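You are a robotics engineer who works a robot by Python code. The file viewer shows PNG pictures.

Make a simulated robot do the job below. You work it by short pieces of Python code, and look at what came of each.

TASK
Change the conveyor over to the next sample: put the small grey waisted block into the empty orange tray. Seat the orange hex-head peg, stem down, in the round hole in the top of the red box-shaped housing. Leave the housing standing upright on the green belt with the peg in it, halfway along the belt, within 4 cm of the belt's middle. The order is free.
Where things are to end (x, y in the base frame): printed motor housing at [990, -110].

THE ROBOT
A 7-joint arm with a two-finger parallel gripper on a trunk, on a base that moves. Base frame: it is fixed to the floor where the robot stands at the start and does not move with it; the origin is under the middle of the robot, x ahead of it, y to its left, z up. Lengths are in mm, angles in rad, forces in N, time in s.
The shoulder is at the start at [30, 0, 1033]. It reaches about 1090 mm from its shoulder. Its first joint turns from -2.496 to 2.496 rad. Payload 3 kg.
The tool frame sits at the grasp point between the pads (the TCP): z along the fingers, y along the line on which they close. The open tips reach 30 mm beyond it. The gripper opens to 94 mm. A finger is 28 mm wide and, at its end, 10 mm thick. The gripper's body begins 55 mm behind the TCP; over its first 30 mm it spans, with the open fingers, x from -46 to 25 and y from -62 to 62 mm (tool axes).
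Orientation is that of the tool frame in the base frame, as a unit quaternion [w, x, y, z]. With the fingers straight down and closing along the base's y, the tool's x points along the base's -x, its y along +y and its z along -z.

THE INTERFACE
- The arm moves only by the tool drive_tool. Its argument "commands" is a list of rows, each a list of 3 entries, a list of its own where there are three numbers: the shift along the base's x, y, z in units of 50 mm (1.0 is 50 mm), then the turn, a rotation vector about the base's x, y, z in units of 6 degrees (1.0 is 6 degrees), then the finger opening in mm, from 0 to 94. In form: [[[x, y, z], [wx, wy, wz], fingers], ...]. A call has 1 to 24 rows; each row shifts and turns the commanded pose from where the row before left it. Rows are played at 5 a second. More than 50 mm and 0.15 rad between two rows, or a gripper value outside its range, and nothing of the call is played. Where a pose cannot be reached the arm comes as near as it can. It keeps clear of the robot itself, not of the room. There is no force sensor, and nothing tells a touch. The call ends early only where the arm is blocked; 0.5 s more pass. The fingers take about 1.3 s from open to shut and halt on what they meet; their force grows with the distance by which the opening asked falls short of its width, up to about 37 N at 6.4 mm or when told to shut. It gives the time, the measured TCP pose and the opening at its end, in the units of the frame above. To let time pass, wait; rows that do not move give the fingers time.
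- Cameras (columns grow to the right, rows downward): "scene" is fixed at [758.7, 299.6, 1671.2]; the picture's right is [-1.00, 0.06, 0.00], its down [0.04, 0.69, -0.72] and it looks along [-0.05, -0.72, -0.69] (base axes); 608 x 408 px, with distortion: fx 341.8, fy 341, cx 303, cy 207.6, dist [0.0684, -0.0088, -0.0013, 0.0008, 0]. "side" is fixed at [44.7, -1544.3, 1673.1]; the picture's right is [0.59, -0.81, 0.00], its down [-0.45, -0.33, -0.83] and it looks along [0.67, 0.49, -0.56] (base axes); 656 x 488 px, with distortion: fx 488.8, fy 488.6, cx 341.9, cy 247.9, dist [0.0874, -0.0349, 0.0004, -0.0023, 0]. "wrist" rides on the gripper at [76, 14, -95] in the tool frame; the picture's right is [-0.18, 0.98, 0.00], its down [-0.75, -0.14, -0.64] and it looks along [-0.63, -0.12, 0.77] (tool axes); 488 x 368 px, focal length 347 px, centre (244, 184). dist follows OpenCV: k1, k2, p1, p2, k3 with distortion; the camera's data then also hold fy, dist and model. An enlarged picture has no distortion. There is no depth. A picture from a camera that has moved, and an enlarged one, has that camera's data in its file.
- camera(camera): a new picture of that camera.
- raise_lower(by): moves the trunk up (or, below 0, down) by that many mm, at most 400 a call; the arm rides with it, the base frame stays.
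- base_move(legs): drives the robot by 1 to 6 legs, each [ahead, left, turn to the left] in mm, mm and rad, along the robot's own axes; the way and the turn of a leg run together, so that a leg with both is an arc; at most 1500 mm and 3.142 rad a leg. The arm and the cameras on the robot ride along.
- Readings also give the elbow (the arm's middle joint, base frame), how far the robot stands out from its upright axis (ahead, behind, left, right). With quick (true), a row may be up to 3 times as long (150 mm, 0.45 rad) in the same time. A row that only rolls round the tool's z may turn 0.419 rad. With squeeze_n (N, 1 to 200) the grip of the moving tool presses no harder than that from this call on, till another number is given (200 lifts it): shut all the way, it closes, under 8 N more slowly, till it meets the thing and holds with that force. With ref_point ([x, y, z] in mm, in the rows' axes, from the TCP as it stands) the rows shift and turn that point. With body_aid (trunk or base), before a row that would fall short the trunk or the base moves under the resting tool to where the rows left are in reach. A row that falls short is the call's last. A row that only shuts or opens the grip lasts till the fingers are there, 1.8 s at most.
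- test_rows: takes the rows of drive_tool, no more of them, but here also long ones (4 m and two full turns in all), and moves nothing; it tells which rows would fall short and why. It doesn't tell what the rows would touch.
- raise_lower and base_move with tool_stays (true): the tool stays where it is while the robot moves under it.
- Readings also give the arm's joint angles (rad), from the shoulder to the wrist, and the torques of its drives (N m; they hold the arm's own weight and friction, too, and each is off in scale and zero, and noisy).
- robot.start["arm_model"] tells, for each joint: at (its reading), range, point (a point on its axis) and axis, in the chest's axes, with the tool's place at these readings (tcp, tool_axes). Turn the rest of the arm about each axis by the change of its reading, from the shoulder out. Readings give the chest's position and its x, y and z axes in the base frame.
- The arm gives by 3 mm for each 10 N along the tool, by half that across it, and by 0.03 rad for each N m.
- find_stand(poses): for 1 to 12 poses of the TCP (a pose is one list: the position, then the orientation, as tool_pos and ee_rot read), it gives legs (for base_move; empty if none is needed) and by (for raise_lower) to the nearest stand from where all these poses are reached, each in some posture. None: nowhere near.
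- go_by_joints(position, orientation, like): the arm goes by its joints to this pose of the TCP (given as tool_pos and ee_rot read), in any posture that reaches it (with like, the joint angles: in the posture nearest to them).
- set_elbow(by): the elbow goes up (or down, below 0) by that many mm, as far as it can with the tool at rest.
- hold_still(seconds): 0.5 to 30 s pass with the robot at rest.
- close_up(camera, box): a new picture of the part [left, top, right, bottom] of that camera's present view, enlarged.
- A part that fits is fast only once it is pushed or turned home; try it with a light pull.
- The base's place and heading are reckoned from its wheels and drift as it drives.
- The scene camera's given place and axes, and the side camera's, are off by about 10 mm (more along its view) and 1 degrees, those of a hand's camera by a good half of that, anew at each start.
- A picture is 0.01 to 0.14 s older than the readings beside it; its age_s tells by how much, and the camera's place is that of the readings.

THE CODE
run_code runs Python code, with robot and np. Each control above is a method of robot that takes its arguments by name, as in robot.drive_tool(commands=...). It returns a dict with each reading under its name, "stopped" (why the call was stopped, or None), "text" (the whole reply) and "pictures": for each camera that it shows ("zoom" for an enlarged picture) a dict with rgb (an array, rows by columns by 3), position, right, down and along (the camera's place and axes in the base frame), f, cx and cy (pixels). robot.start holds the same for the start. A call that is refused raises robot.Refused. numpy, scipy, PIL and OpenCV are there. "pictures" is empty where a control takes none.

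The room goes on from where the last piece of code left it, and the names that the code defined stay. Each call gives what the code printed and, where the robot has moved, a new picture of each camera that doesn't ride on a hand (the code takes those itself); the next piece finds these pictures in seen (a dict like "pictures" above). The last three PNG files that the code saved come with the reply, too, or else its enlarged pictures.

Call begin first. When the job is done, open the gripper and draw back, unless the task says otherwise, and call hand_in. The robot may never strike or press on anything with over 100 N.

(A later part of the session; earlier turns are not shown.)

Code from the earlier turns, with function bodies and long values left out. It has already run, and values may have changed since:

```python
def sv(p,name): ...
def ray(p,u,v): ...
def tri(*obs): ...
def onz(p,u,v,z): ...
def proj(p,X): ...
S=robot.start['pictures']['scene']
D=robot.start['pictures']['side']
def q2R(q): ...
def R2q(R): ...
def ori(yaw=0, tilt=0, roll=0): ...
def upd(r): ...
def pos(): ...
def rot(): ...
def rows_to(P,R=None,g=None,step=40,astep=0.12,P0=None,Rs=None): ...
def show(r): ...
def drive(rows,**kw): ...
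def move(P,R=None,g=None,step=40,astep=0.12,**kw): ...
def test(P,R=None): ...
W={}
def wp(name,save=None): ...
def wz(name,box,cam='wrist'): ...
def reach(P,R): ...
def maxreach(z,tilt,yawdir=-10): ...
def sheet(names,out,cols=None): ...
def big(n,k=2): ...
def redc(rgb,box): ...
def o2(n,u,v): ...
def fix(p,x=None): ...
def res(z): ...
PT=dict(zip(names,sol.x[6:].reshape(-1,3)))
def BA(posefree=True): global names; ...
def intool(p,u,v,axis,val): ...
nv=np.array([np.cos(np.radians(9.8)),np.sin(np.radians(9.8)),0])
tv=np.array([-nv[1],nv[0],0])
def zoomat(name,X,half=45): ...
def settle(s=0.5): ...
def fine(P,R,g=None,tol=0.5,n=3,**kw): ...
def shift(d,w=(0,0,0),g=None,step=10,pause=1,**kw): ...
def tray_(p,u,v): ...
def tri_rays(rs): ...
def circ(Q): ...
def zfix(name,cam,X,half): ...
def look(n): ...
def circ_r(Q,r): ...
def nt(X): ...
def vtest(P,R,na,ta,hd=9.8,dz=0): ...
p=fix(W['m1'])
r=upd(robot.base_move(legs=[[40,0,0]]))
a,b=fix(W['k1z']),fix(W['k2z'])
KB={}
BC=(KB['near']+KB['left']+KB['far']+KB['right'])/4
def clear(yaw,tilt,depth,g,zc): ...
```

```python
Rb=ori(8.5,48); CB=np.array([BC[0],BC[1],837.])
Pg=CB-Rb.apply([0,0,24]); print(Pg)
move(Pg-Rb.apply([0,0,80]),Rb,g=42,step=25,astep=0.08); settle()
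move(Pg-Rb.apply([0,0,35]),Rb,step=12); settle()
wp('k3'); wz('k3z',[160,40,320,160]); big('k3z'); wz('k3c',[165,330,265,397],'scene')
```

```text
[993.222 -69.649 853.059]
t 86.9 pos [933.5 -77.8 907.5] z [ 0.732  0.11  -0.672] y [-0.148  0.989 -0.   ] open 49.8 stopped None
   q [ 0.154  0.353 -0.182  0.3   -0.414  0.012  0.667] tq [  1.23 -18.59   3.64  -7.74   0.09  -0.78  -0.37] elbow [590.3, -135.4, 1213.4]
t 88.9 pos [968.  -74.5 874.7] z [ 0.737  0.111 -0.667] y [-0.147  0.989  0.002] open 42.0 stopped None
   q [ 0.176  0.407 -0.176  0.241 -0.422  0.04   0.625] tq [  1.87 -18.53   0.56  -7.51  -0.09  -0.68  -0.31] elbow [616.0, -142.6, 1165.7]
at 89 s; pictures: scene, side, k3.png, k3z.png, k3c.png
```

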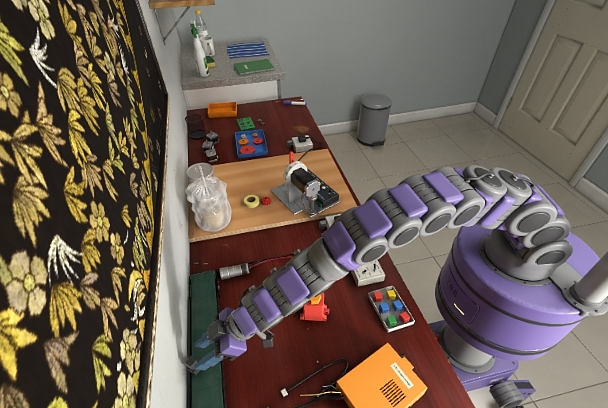

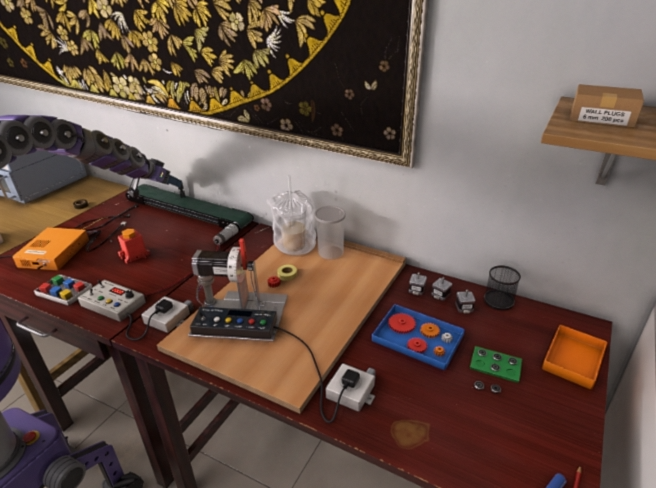

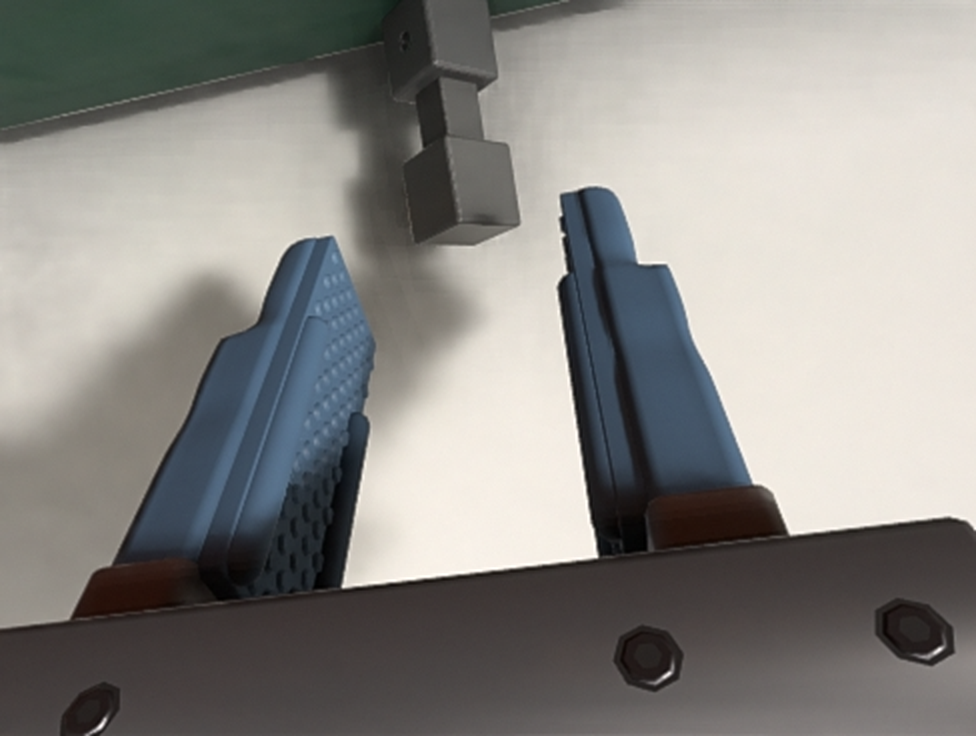

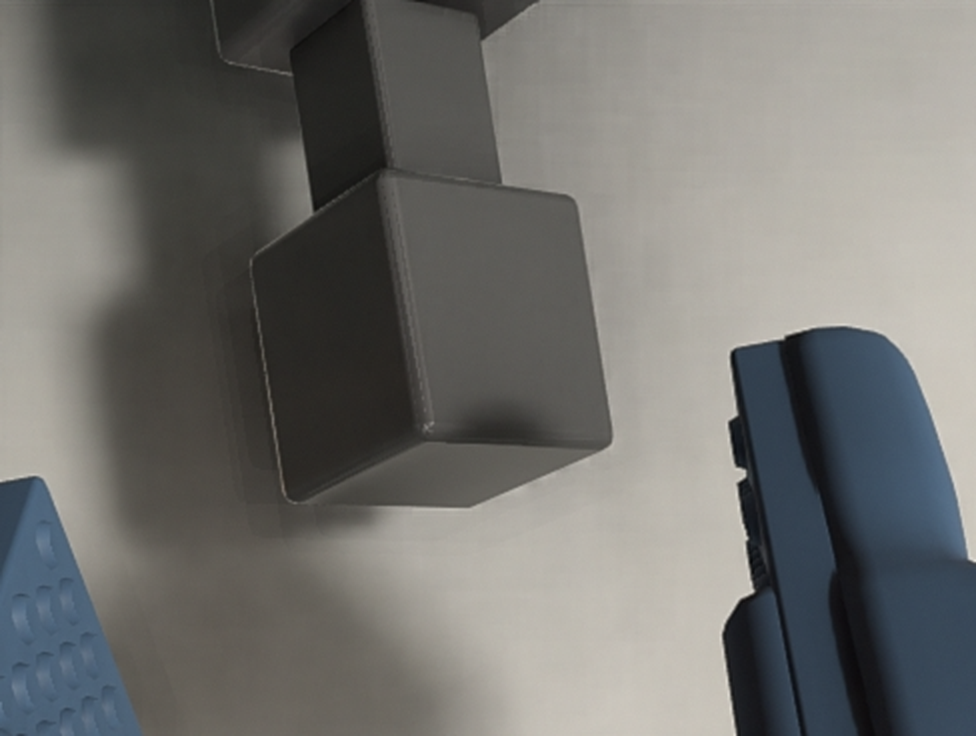

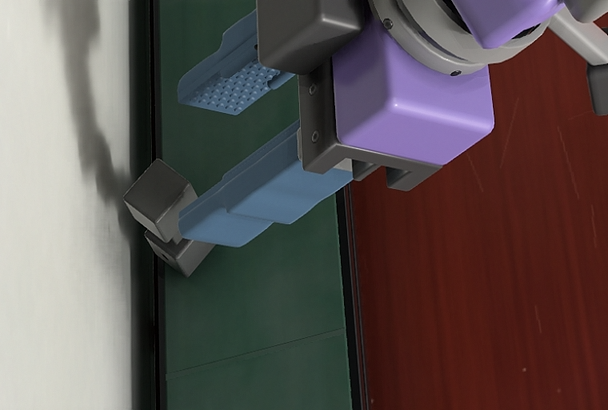

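```python
c=fix(W['k3z'])
N={}
for k,(p1,p2,p3) in dict(near=((485,497),(497,543),(427,433)),left=((561,530),(622,534),(612,444)),far=((471,573),(591,571),(470,507)),right=((390,543),(479,579),(289,502))).items():
    X,e=tri((a,p1[0]/2,p1[1]/2),(b,p2[0]/2,p2[1]/2),(c,p3[0]/2,p3[1]/2)); 
    o,d=ray(c,p3[0]/2,p3[1]/2); Xc=o+d*((X-o)@d); N[k]=Xc; print(k,X,e,Xc)
C3=sum(N.values())/4-[0,0,9]; print(C3,nt(C3),'in tool',rot().inv().apply(C3-pos()))
print('diag',rot().inv().apply(N['left']-N['right']))
print('shadow',[(nt(X),e) for X,e in [tri((a,255/2,590/2),(b,446/2,603/2),(c,128/2,548/2))]])
for u,v in [(332,237),(375,347),(561,193)]: print(intool(W['k3'],u/2,v/2,2,30))
```

```text
near [998.31  -68.922 845.486] [0.6, 1.5, 1.1] [998.059 -69.308 844.483]
left [1010.327  -54.794  845.09 ] [0.8, 1.6, 1.0] [1010.169  -55.258  844.228]
far [1023.851  -65.706  845.41 ] [0.7, 1.5, 1.1] [1023.672  -66.237  844.509]
right [1013.565  -79.87   845.197] [0.8, 1.6, 1.0] [1013.344  -80.39   844.365]
[1011.311  -67.798  835.396] [ 985.014 -238.944  835.396] in tool [ 0.487  0.281 59.146]
diag [-0.238 25.325  0.538]
shadow [(array([1004.951, -271.801,  841.522]), [0.5, 1.0, 0.8])]
[ 10.889 -22.795  30.   ]
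[-17.185 -22.631  30.   ]
[11.379 22.556 30.   ]
at 89 s; pictures: none, as the robot has not moved
```

```python
shift(rot().apply([0.5,0.3,25]),step=6,pause=2)
shift(rot().apply([0,0,10]),step=4,pause=2)
wp('k4'); wz('k4z',[150,60,310,190]); big('k4z'); wz('k4c',[170,342,230,382],'scene')
```

```text
t 90.9 pos [986.6 -70.2 859.1] z [ 0.738  0.111 -0.665] y [-0.147  0.989  0.002] open 42.0 stopped None
   q [ 0.176  0.442 -0.166  0.197 -0.379  0.063  0.543] tq [  0.91 -19.39   0.13  -8.04  -0.02  -0.85  -0.24] elbow [629.0, -145.6, 1144.8]
t 92.0 pos [993.2 -69.1 854.5] z [ 0.737  0.111 -0.667] y [-0.147  0.989  0.002] open 42.0 stopped None
   q [ 0.187  0.457 -0.171  0.178 -0.358  0.075  0.511] tq [  0.2  -19.26   0.34  -7.97  -0.24  -0.81  -0.22] elbow [630.7, -144.3, 1132.4]
at 92 s; pictures: scene, side, k4.png, k4z.png, k4c.png
```

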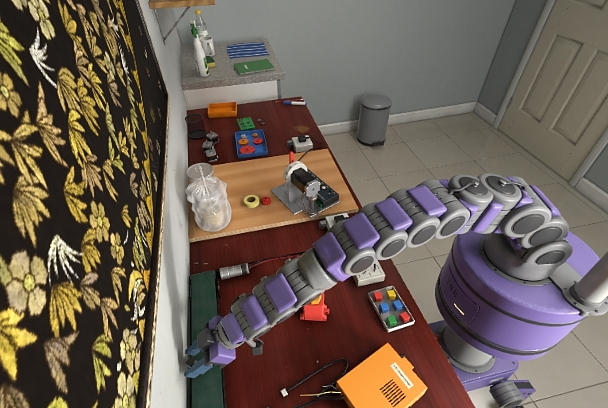

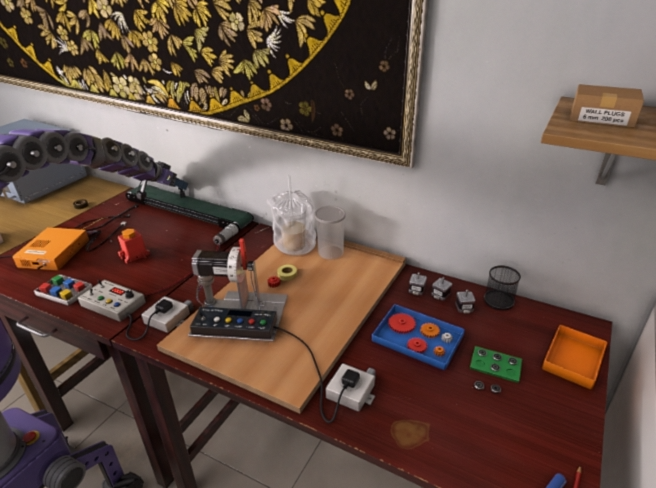

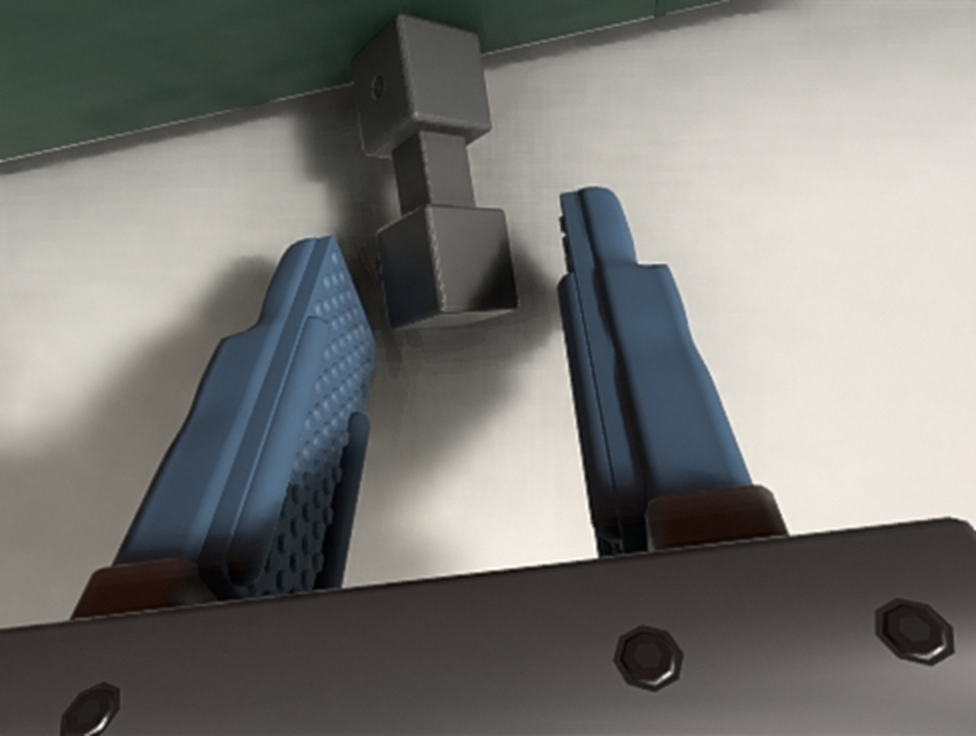

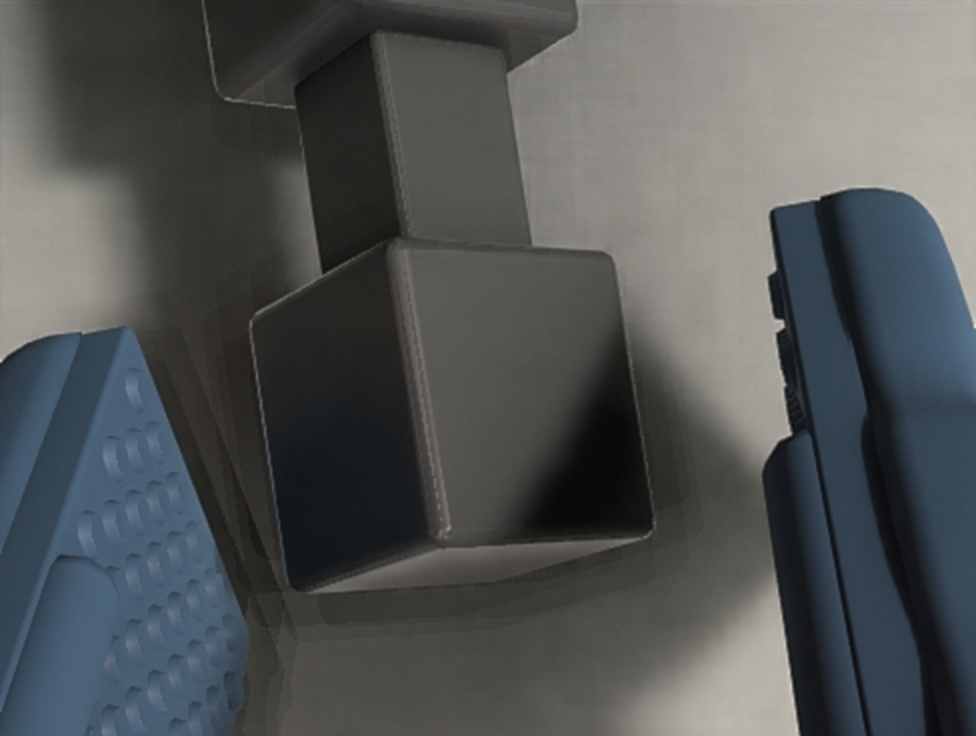

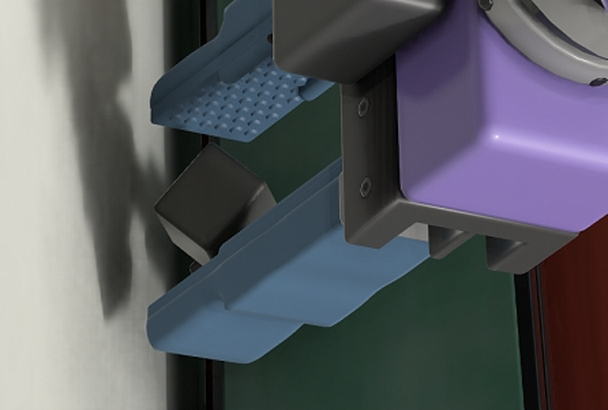

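```python
L=intool(W['k4z'],653/2,533/2,2,18.5); Rr=intool(W['k4z'],292/2,590/2,2,18.5); print(L,Rr,(L+Rr)/2)
dy=float(np.clip((L+Rr)[1]/2,-2,2))
shift(rot().apply([0,dy,0]),g=31,pause=2)
drive([[[0,0,0],[0,0,0],0.]]*3,squeeze_n=7)
wp('k5')
shift(np.array([0,0,5.])-nv*2,step=3,pause=2)
wp('k6'); wz('k6c',[170,342,230,382],'scene')
```

```text
[-3.054 11.386 18.5  ] [ -2.899 -13.335  18.5  ] [-2.976 -0.975 18.5  ]
t 92.9 pos [995.3 -69.9 854.4] z [ 0.737  0.11  -0.667] y [-0.148  0.989 -0.001] open 30.9 stopped None
   q [ 0.195  0.459 -0.176  0.175 -0.342  0.079  0.494] tq [  1.75 -17.93   0.09  -7.62  -0.02  -0.93  -0.37] elbow [632.5, -150.6, 1130.3]
t 94.1 pos [995.1 -69.7 853.9] z [ 0.737  0.11  -0.667] y [-0.148  0.989 -0.001] open 26.1 stopped None
   q [ 0.188  0.457 -0.171  0.178 -0.358  0.077  0.508] tq [  1.03 -19.89   0.02  -8.35  -0.13  -0.93  -0.31] elbow [634.3, -143.2, 1130.9]
t 95.2 pos [993.  -70.  858.1] z [ 0.737  0.11  -0.667] y [-0.148  0.989 -0.001] open 26.1 stopped None
   q [ 0.188  0.452 -0.173  0.182 -0.351  0.075  0.508] tq [  1.37 -19.71   0.11  -7.91  -0.01  -0.82  -0.34] elbow [631.2, -145.5, 1134.6]
at 95 s; pictures: scene, side, k5.png, k6.png, k6c.png
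```

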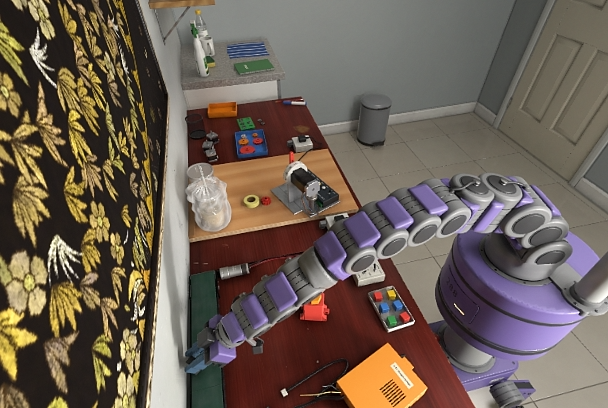

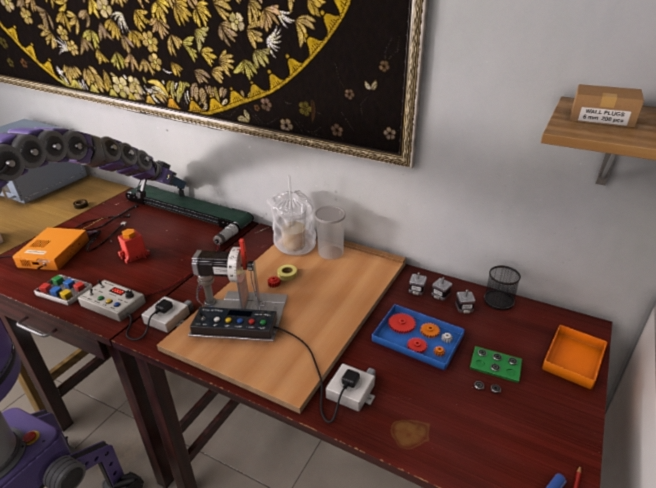

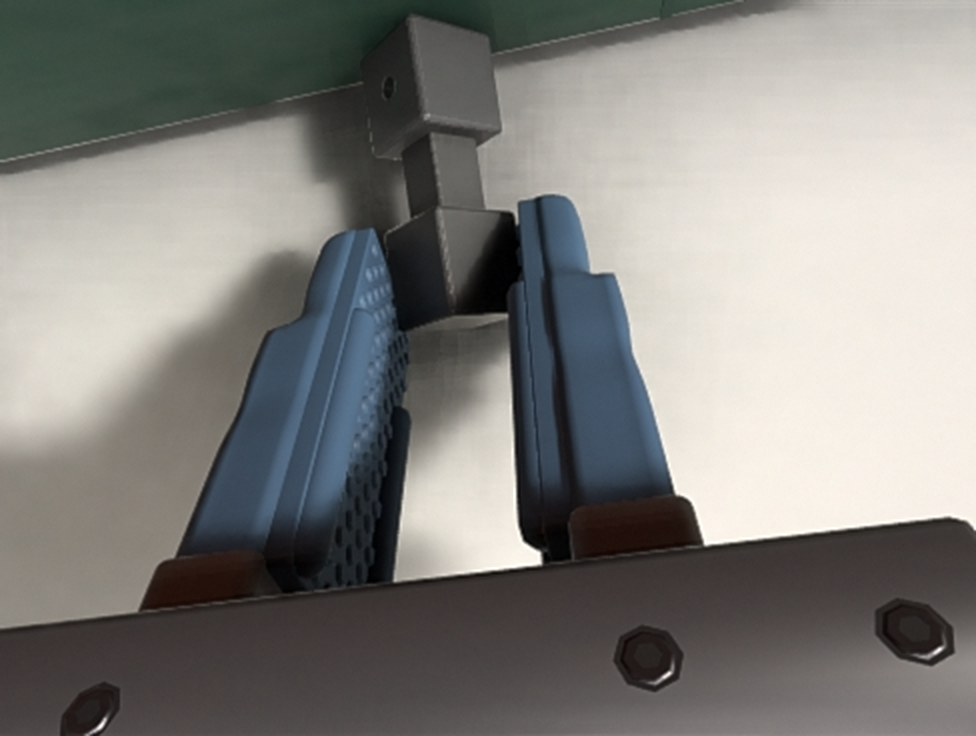

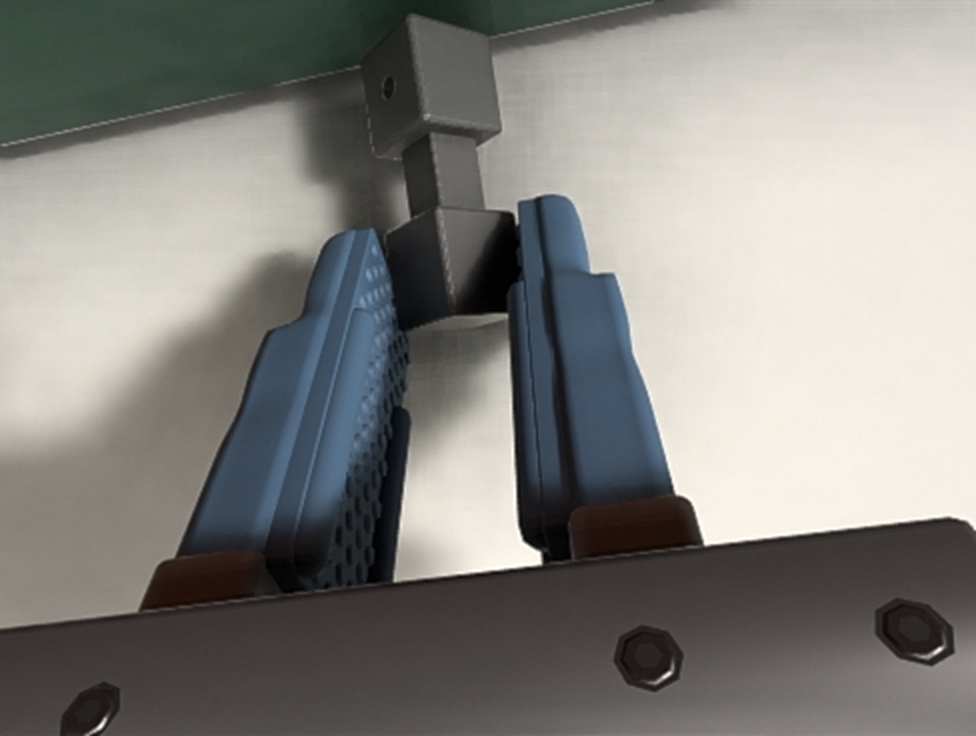

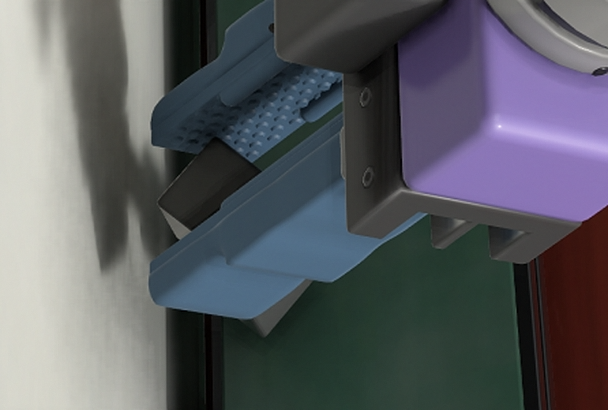

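```python
shift(-nv*30,step=8,pause=1)
wz('k7z',[160,0,290,180])
drive([[[0,0,0],[0,0,0],0.]]*2,squeeze_n=12)
r=settle(10); print(r['opening'])
wz('k8z',[160,0,290,180]); sheet(['k7z','k8z'],'s.png')
```

```text
t 97.2 pos [962.6 -74.4 858.1] z [ 0.737  0.11  -0.667] y [-0.148  0.989 -0.001] open 26.1 stopped None
   q [ 0.232  0.415 -0.222  0.239 -0.637  0.035  0.876] tq [  0.6  -18.5    1.42  -8.03   0.04  -0.64  -0.32] elbow [612.6, -143.2, 1157.0]
t 97.6 pos [962.9 -74.3 858.5] z [ 0.735  0.109 -0.669] y [-0.149  0.989 -0.003] open 25.9 stopped None
   q [ 0.213  0.415 -0.206  0.241 -0.627  0.035  0.852] tq [  2.34 -19.05   0.93  -8.41  -0.19  -0.78  -0.27] elbow [613.8, -139.4, 1158.8]
25.9
s.png tile 488 368
at 108 s; pictures: scene, side, k7z.png, k8z.png, s.png
```

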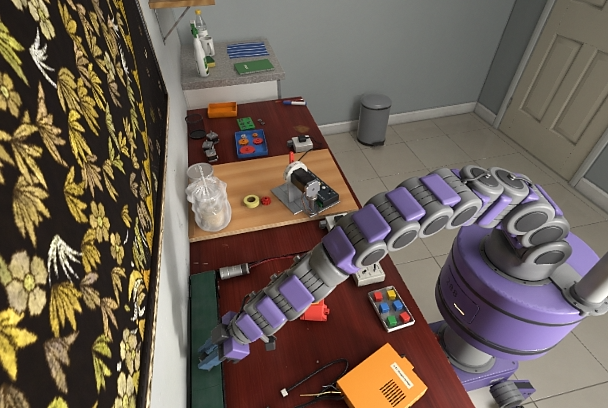

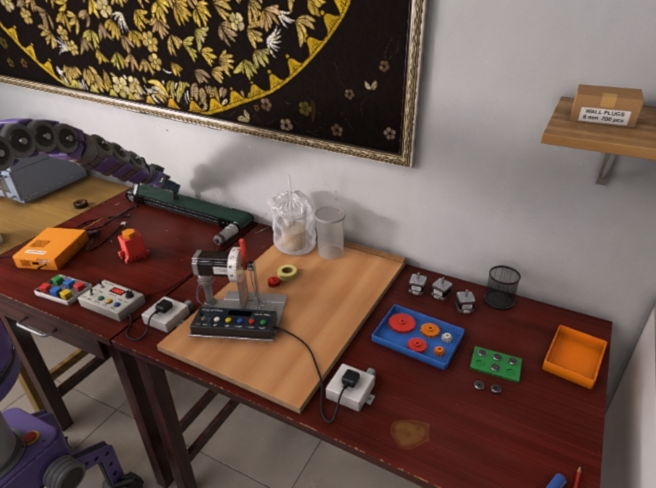

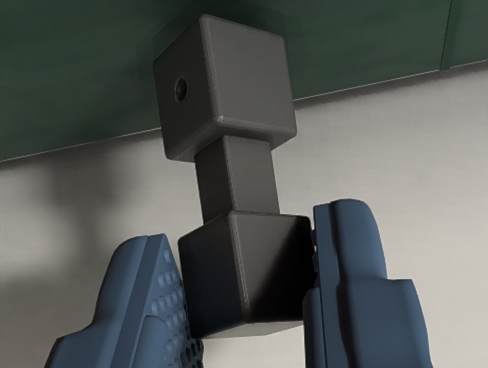

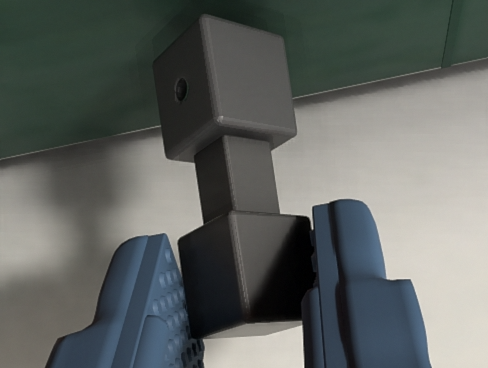

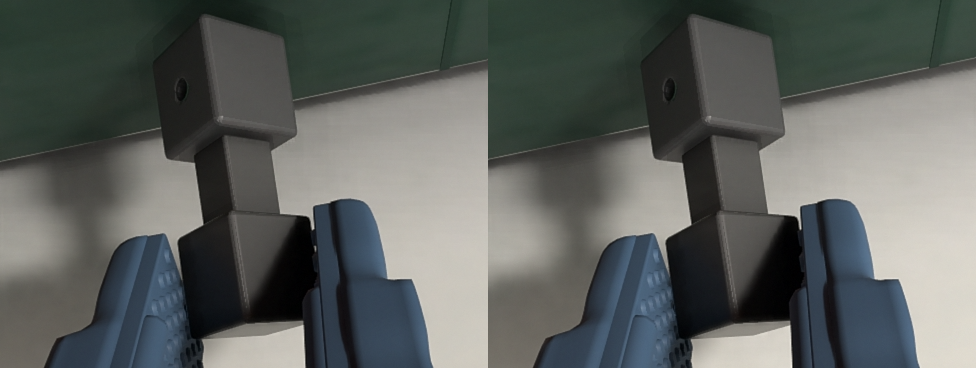

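```python
shift(np.array([0,0,40.])-nv*20,step=15,pause=0)
move((820,-110,1020),step=30)
print('bin',nt(onz(S,372,146,0)),'far wall',nt(onz(S,430,119,0)))
print('tester top',[(nt(X),e) for X,e in [tri((S,292,152),(D,242,239))]],'bag',[(nt(X),e) for X,e in [tri((S,200,166),(D,289,176))]])
print('shelf',[(nt(X),e) for X,e in [tri((S,215,2),(D,541,141))]])
print('tray',nt(np.array([1097,-1490,760.])))
test((720,-135,1120))
move((720,-135,1120),step=30); wp('k9')
```

```text
t 109.4 pos [943.7 -78.8 897.4] z [ 0.735  0.109 -0.669] y [-0.149  0.989 -0.003] open 25.9 stopped None
   q [ 0.143  0.367 -0.162  0.288 -0.592  0.016  0.808] tq [  1.74 -18.21   0.97  -6.99   0.1   -0.76  -0.23] elbow [596.5, -138.9, 1204.2]
t 111.7 pos [ 820.  -109.7 1021.1] z [ 0.735  0.109 -0.669] y [-0.149  0.989 -0.003] open 25.9 stopped None
   q [ 0.047  0.187 -0.115  0.454 -0.59  -0.035  0.796] tq [  0.59 -14.53   0.55  -6.88   0.12  -0.88  -0.31] elbow [486.3, -142.7, 1341.8]
bin [ -370.281 -2148.031     0.   ] far wall [-1069.652 -2442.507     0.   ]
tester top [(array([ 607.763, -825.12 ,  984.079]), [7.8, 7.8])] bag [(array([ 918.472, -776.725, 1014.614]), [10.0, 10.0])]
shelf [(array([  774.259, -1466.732,  1299.797]), [6.2, 6.2])]
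tray [  827.38  -1654.978   760.   ]
every row is in reach
t 113.3 pos [ 720.  -134.3 1120.8] z [ 0.736  0.108 -0.669] y [-0.147  0.989 -0.002] open 25.9 stopped None
   q [-0.021  0.054 -0.005  0.527 -0.663  0.012  0.698] tq [  0.1  -10.58  -0.86  -7.68  -0.01  -0.88  -0.25] elbow [374.0, -189.0, 1426.2]
at 113 s; pictures: scene, side, k9.png
```

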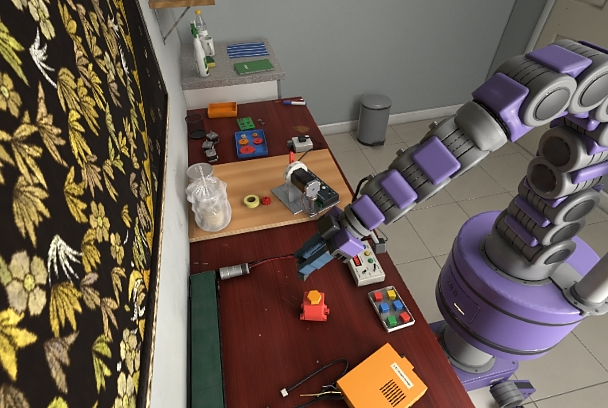

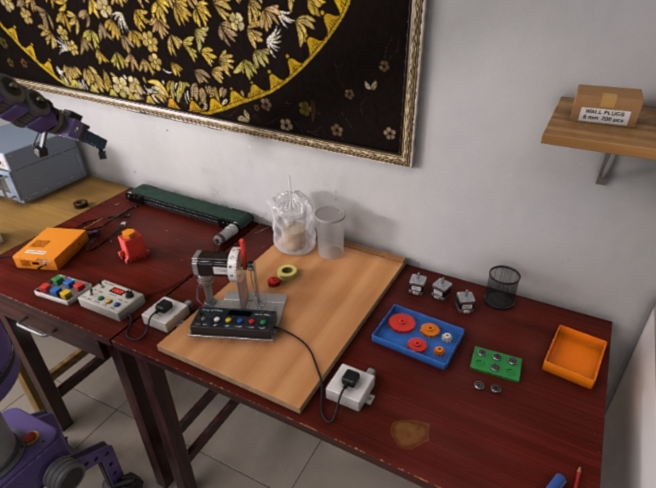

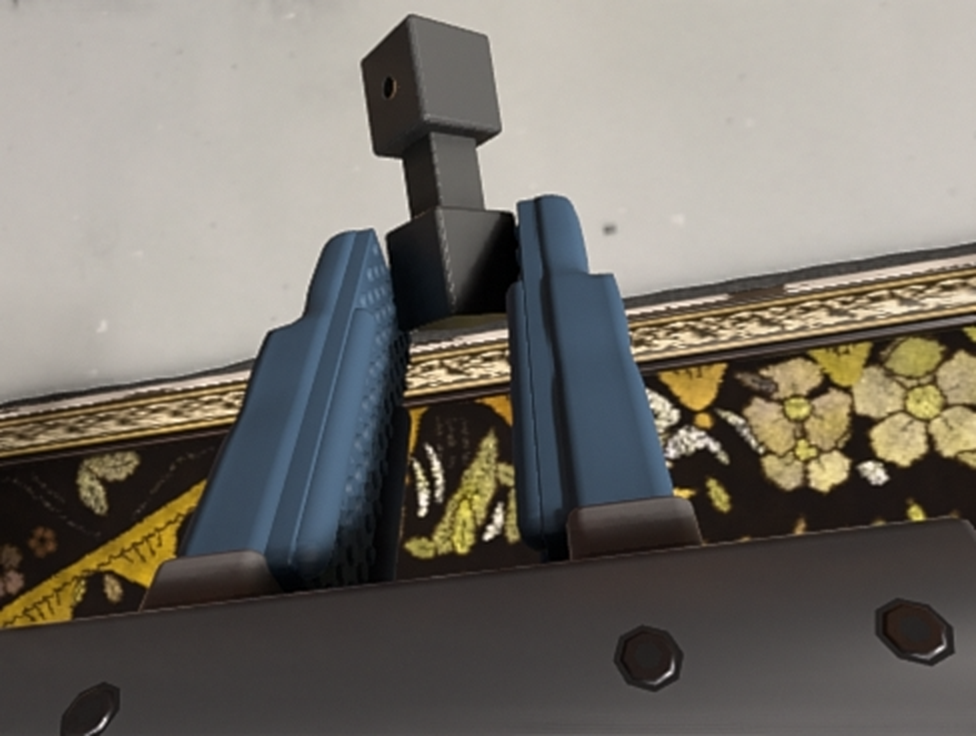

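```python
r=upd(robot.base_move(legs=[[-80,0,0],[0,-620,0]])); print(r['robot x, y, heading'],r['stopped'],r['opening'],nt(np.r_[r['robot x, y, heading'][:2],0]))
```

```text
[159.8, -868.2, 0.162] None 25.9 [   9.692 -882.731    0.   ]
at 118 s; pictures: scene, side
```

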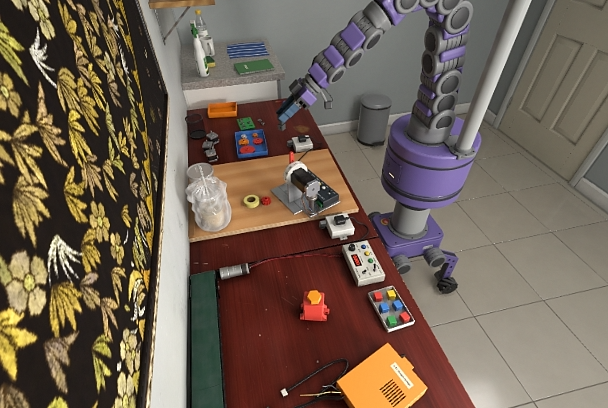

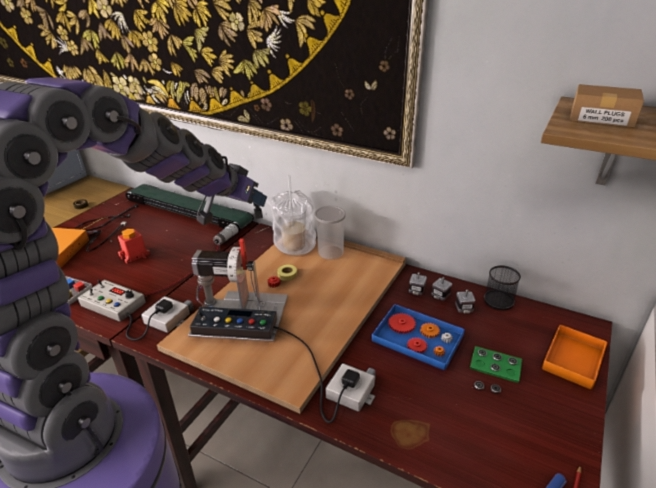

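```python
r=upd(robot.base_move(legs=[[0,-470,0],[45,0,0]])); print(r['robot x, y, heading'],r['stopped'],r['opening'],nt(np.r_[r['robot x, y, heading'][:2],0]),nt(pos()))
def NT(n,t,z): return nv*n+tv*t+np.array([0,0,z])
test(NT(700,-1560,1000),ori(-10,20))
move(NT(700,-1560,1000),ori(-10,20),step=30,astep=0.08); settle(); wp('t1')
```

```text
[274.3, -1322.3, 0.167] None 25.9 [   45.229 -1349.693     0.   ] [  642.447 -1344.977  1121.7  ]
every row is in reach
t 124.4 pos [  957.2 -1424.1  1001.3] z [ 0.337 -0.056 -0.94 ] y [0.175 0.985 0.005] open 25.9 stopped None
   q [-0.14   0.232  0.375  0.271 -0.634  0.305  0.164] tq [  1.38 -15.41  -6.58  -7.7   -0.11  -0.37  -0.23] elbow [670.5, -1403.3, 1320.8]
at 125 s; pictures: scene, side, t1.png
```

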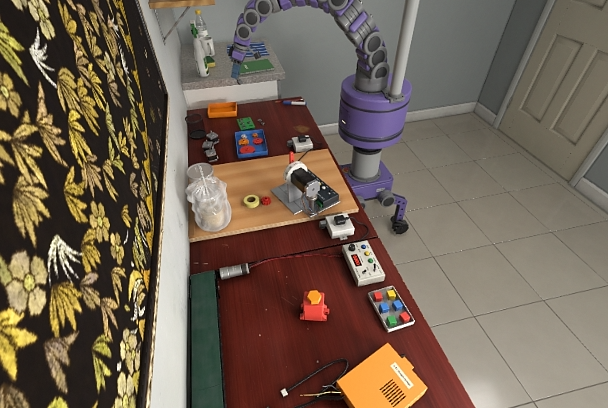

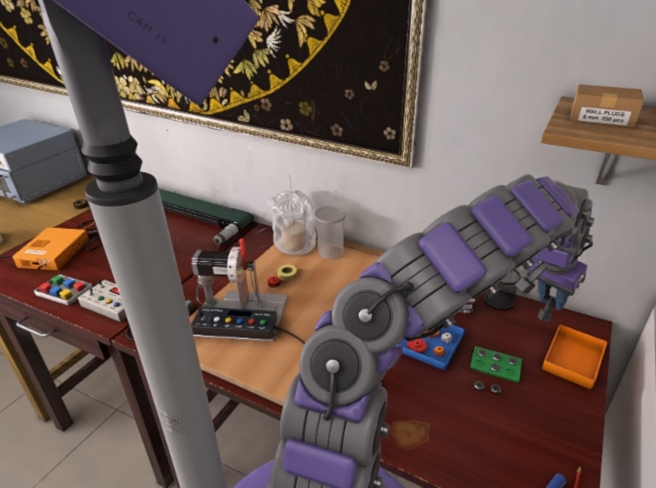

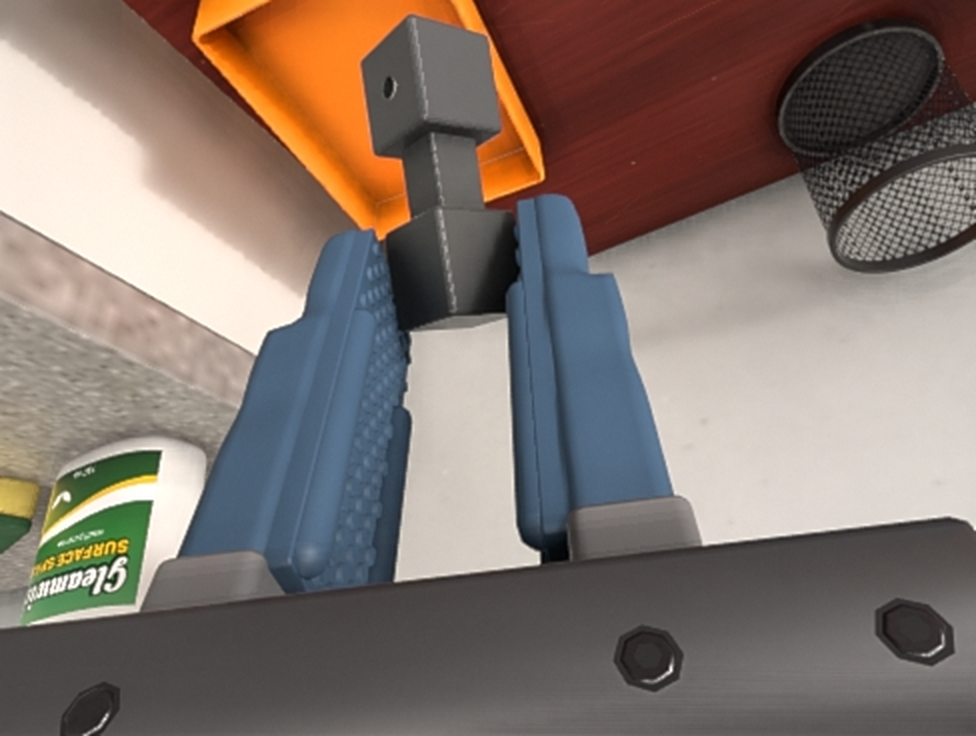

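```python
move(NT(640,-1630,960),ori(5,12),step=25,astep=0.08); settle(); wp('t2')
move(NT(680,-1520,920),ori(-25,15),step=25,astep=0.08); settle(); wp('t3')
```

```text
t 126.3 pos [  908.8 -1497.1   959. ] z [ 0.208  0.017 -0.978] y [-0.086  0.996 -0.001] open 25.9 stopped None
   q [-0.08   0.244  0.45   0.25  -0.59   0.349 -0.335] tq [  0.93 -13.1   -7.6   -6.85   0.08  -0.43  -0.28] elbow [656.9, -1457.2, 1295.3]
t 128.7 pos [  926.5 -1379.3   919.8] z [ 0.233 -0.106 -0.967] y [0.421 0.907 0.002] open 25.9 stopped None
   q [-0.066  0.255  0.274  0.332 -0.63   0.265  0.625] tq [  1.17 -14.65  -4.04  -6.07  -0.03  -0.3   -0.32] elbow [685.8, -1368.7, 1289.9]
at 129 s; pictures: scene, side, t2.png, t3.png
```

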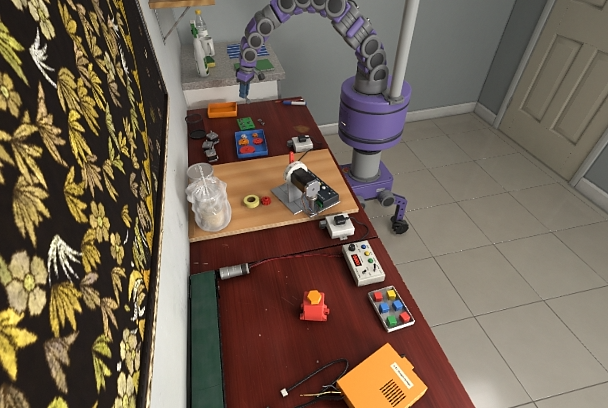

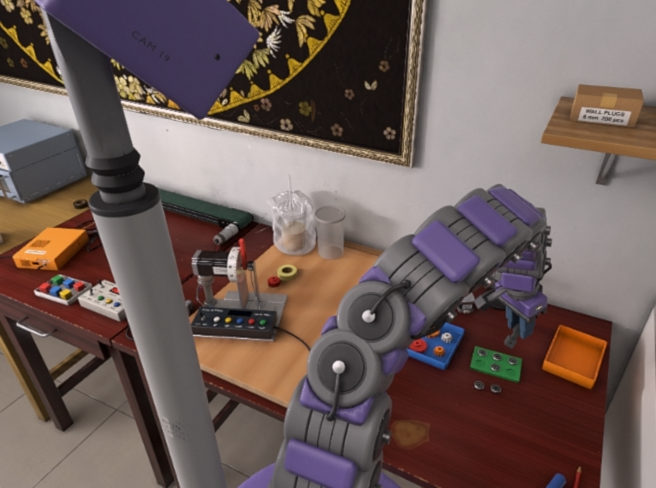

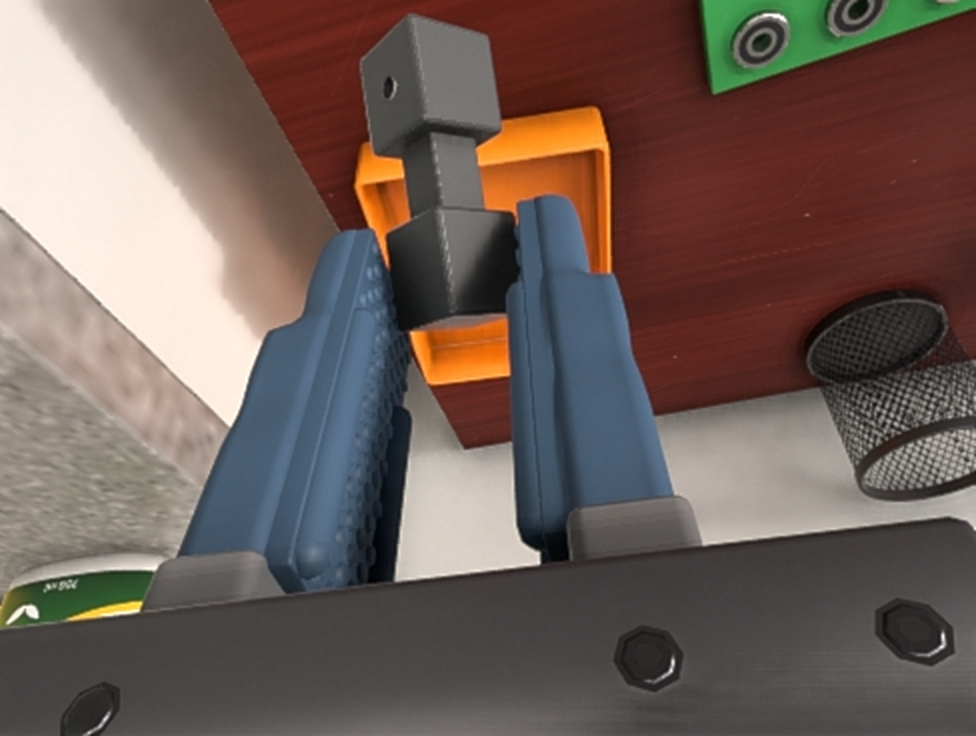

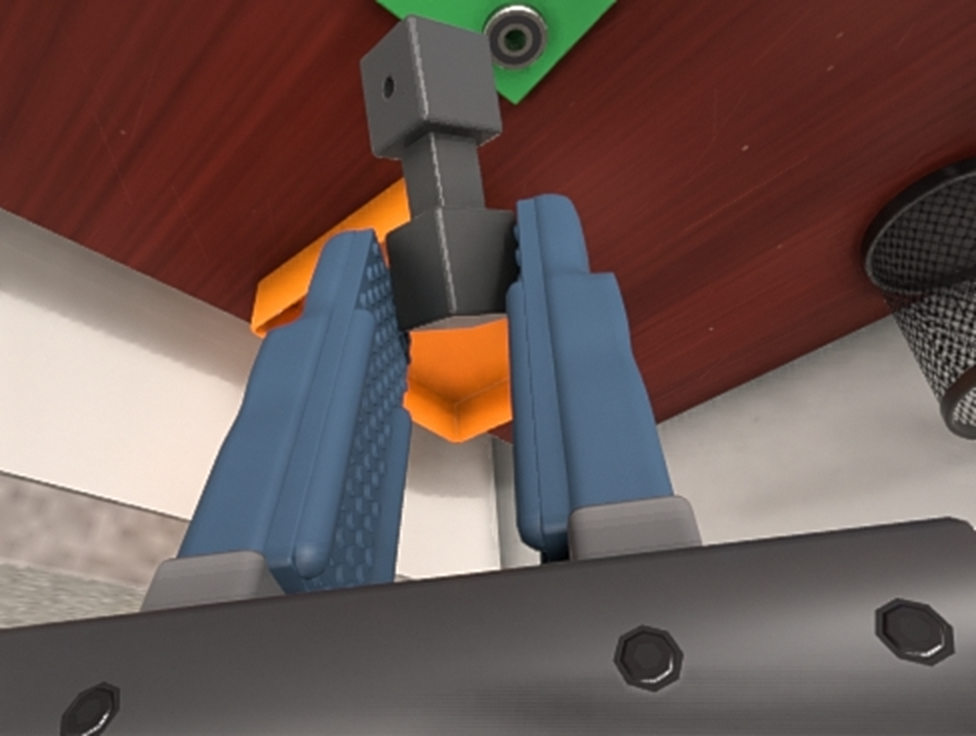

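```python
T1,T2,T3=fix(W['t1']),fix(W['t2']),fix(W['t3'])
def tr(*o): 
    X,e=tri(*[(p,u/2,v/2) for p,u,v in o]); return X,e
for k,o in dict(nearR=[(T1,193,39),(T2,355,188),(T3,252,331)],farR=[(T1,377,240),(T2,429,385),(T3,457,442)],speck=[(T1,633,162),(T2,674,356),(T3,711,329)],speck2=[(T2,807,215),(T3,745,148)],green=[(T2,714,94),(T3,516,104)]).items():
    X,e=tr(*o); print(k,X,nt(X),e); KB[k]=X
zr=(KB['nearR'][2]+KB['farR'][2])/2
KB['nearL']=onz(T2,608/2,141/2,zr); KB['farL']=onz(T1,545/2,180/2,zr); print(nt(KB['nearL']),nt(KB['farL']))
TC=(KB['nearR']+KB['farR']+KB['nearL']+KB['farL'])/4; print('tray centre',TC,nt(TC))
print('inner floor far right corner',[ (nt(X),e) for X,e in [tr((T2,431,348),(T3,456,405),(T1,380,203))]])
# counter top edge: intersect the planes of its image lines
def plane(p,a,b):
    o,d1=ray(p,a[0]/2,a[1]/2);_,d2=ray(p,b[0]/2,b[1]/2);n=np.cross(d1,d2);n/=np.linalg.norm(n);return n,n@o
for pl in ([plane(T1,(0,302),(200,420)),plane(T2,(0,322),(200,487)),plane(T3,(0,560),(170,582))],[plane(T1,(0,211),(250,356)),plane(T2,(0,208),(225,425)),plane(T3,(0,471),(185,521))]):
    A=np.array([n for n,_ in pl]+[nv]);bb=np.array([d for _,d in pl]+[800]);print('counter edge',nt(np.linalg.lstsq(A,bb,rcond=None)[0]))
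```

```text
nearR [ 1000.196 -1550.55    780.747] [  721.682 -1698.167   780.747] [0.5, 0.1, 0.5]
farR [ 1148.562 -1543.153   778.818] [  869.143 -1716.132   778.818] [0.8, 0.5, 0.7]
speck [ 1182.147 -1387.084   749.229] [  928.802 -1568.056   749.229] [0.5, 0.9, 1.4]
speck2 [ 1071.73  -1329.92    750.029] [  829.726 -1492.932   750.029] [0.7, 0.7]
green [  989.703 -1392.694   758.786] [  738.211 -1540.828   758.786] [0.7, 0.7]
[  731.915 -1588.9     779.782] [  881.998 -1608.639   779.782]
tray centre [ 1070.843 -1492.47    779.782] [  801.185 -1652.96    779.782]
inner floor far right corner [(array([  866.887, -1713.498,   752.883]), [1.5, 1.8, 2.0])]
counter edge [  799.169 -1828.322   855.172]
counter edge [  799.996 -1797.255   835.54 ]
at 129 s; pictures: none, as the robot has not moved
```

```python
Rt=ori(-12,48); fw=np.array([np.cos(np.radians(-12)),np.sin(np.radians(-12)),0])
Pt=np.array([TC[0],TC[1],815.5])-fw*17
test(Pt+[0,0,80],Rt)
move(Pt+[0,0,80],Rt,step=25,astep=0.08); settle()
test(Pt,Rt)
move(Pt+[0,0,11],Rt,step=12); settle(); wp('t4'); wz('t4c',[195,75,265,122],'scene'); wz('t4s',[520,300,630,400],'side')
```

```text
every row is in reach
t 131.3 pos [ 1056.3 -1490.4   894.8] z [ 0.723 -0.162 -0.671] y [ 0.216  0.976 -0.002] open 25.9 stopped None
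   q [ 0.641  0.34  -0.232  0.325 -0.73  -0.024  1.   ] tq [  1.16 -17.22   2.52  -7.86   0.16  -0.29  -0.22] elbow [726.2, -1402.1, 1208.7]
every row is in reach
t 133.5 pos [ 1054.3 -1487.4   827.5] z [ 0.729 -0.148 -0.669] y [ 0.199  0.98  -0.001] open 25.9 stopped None
   q [ 1.087  0.401 -0.552  0.229 -0.552  0.021  1.028] tq [  1.33 -13.02   4.02  -7.14  -0.14  -0.5   -0.26] elbow [707.8, -1426.2, 1131.7]
at 134 s; pictures: scene, side, t4.png, t4c.png, t4s.png
```

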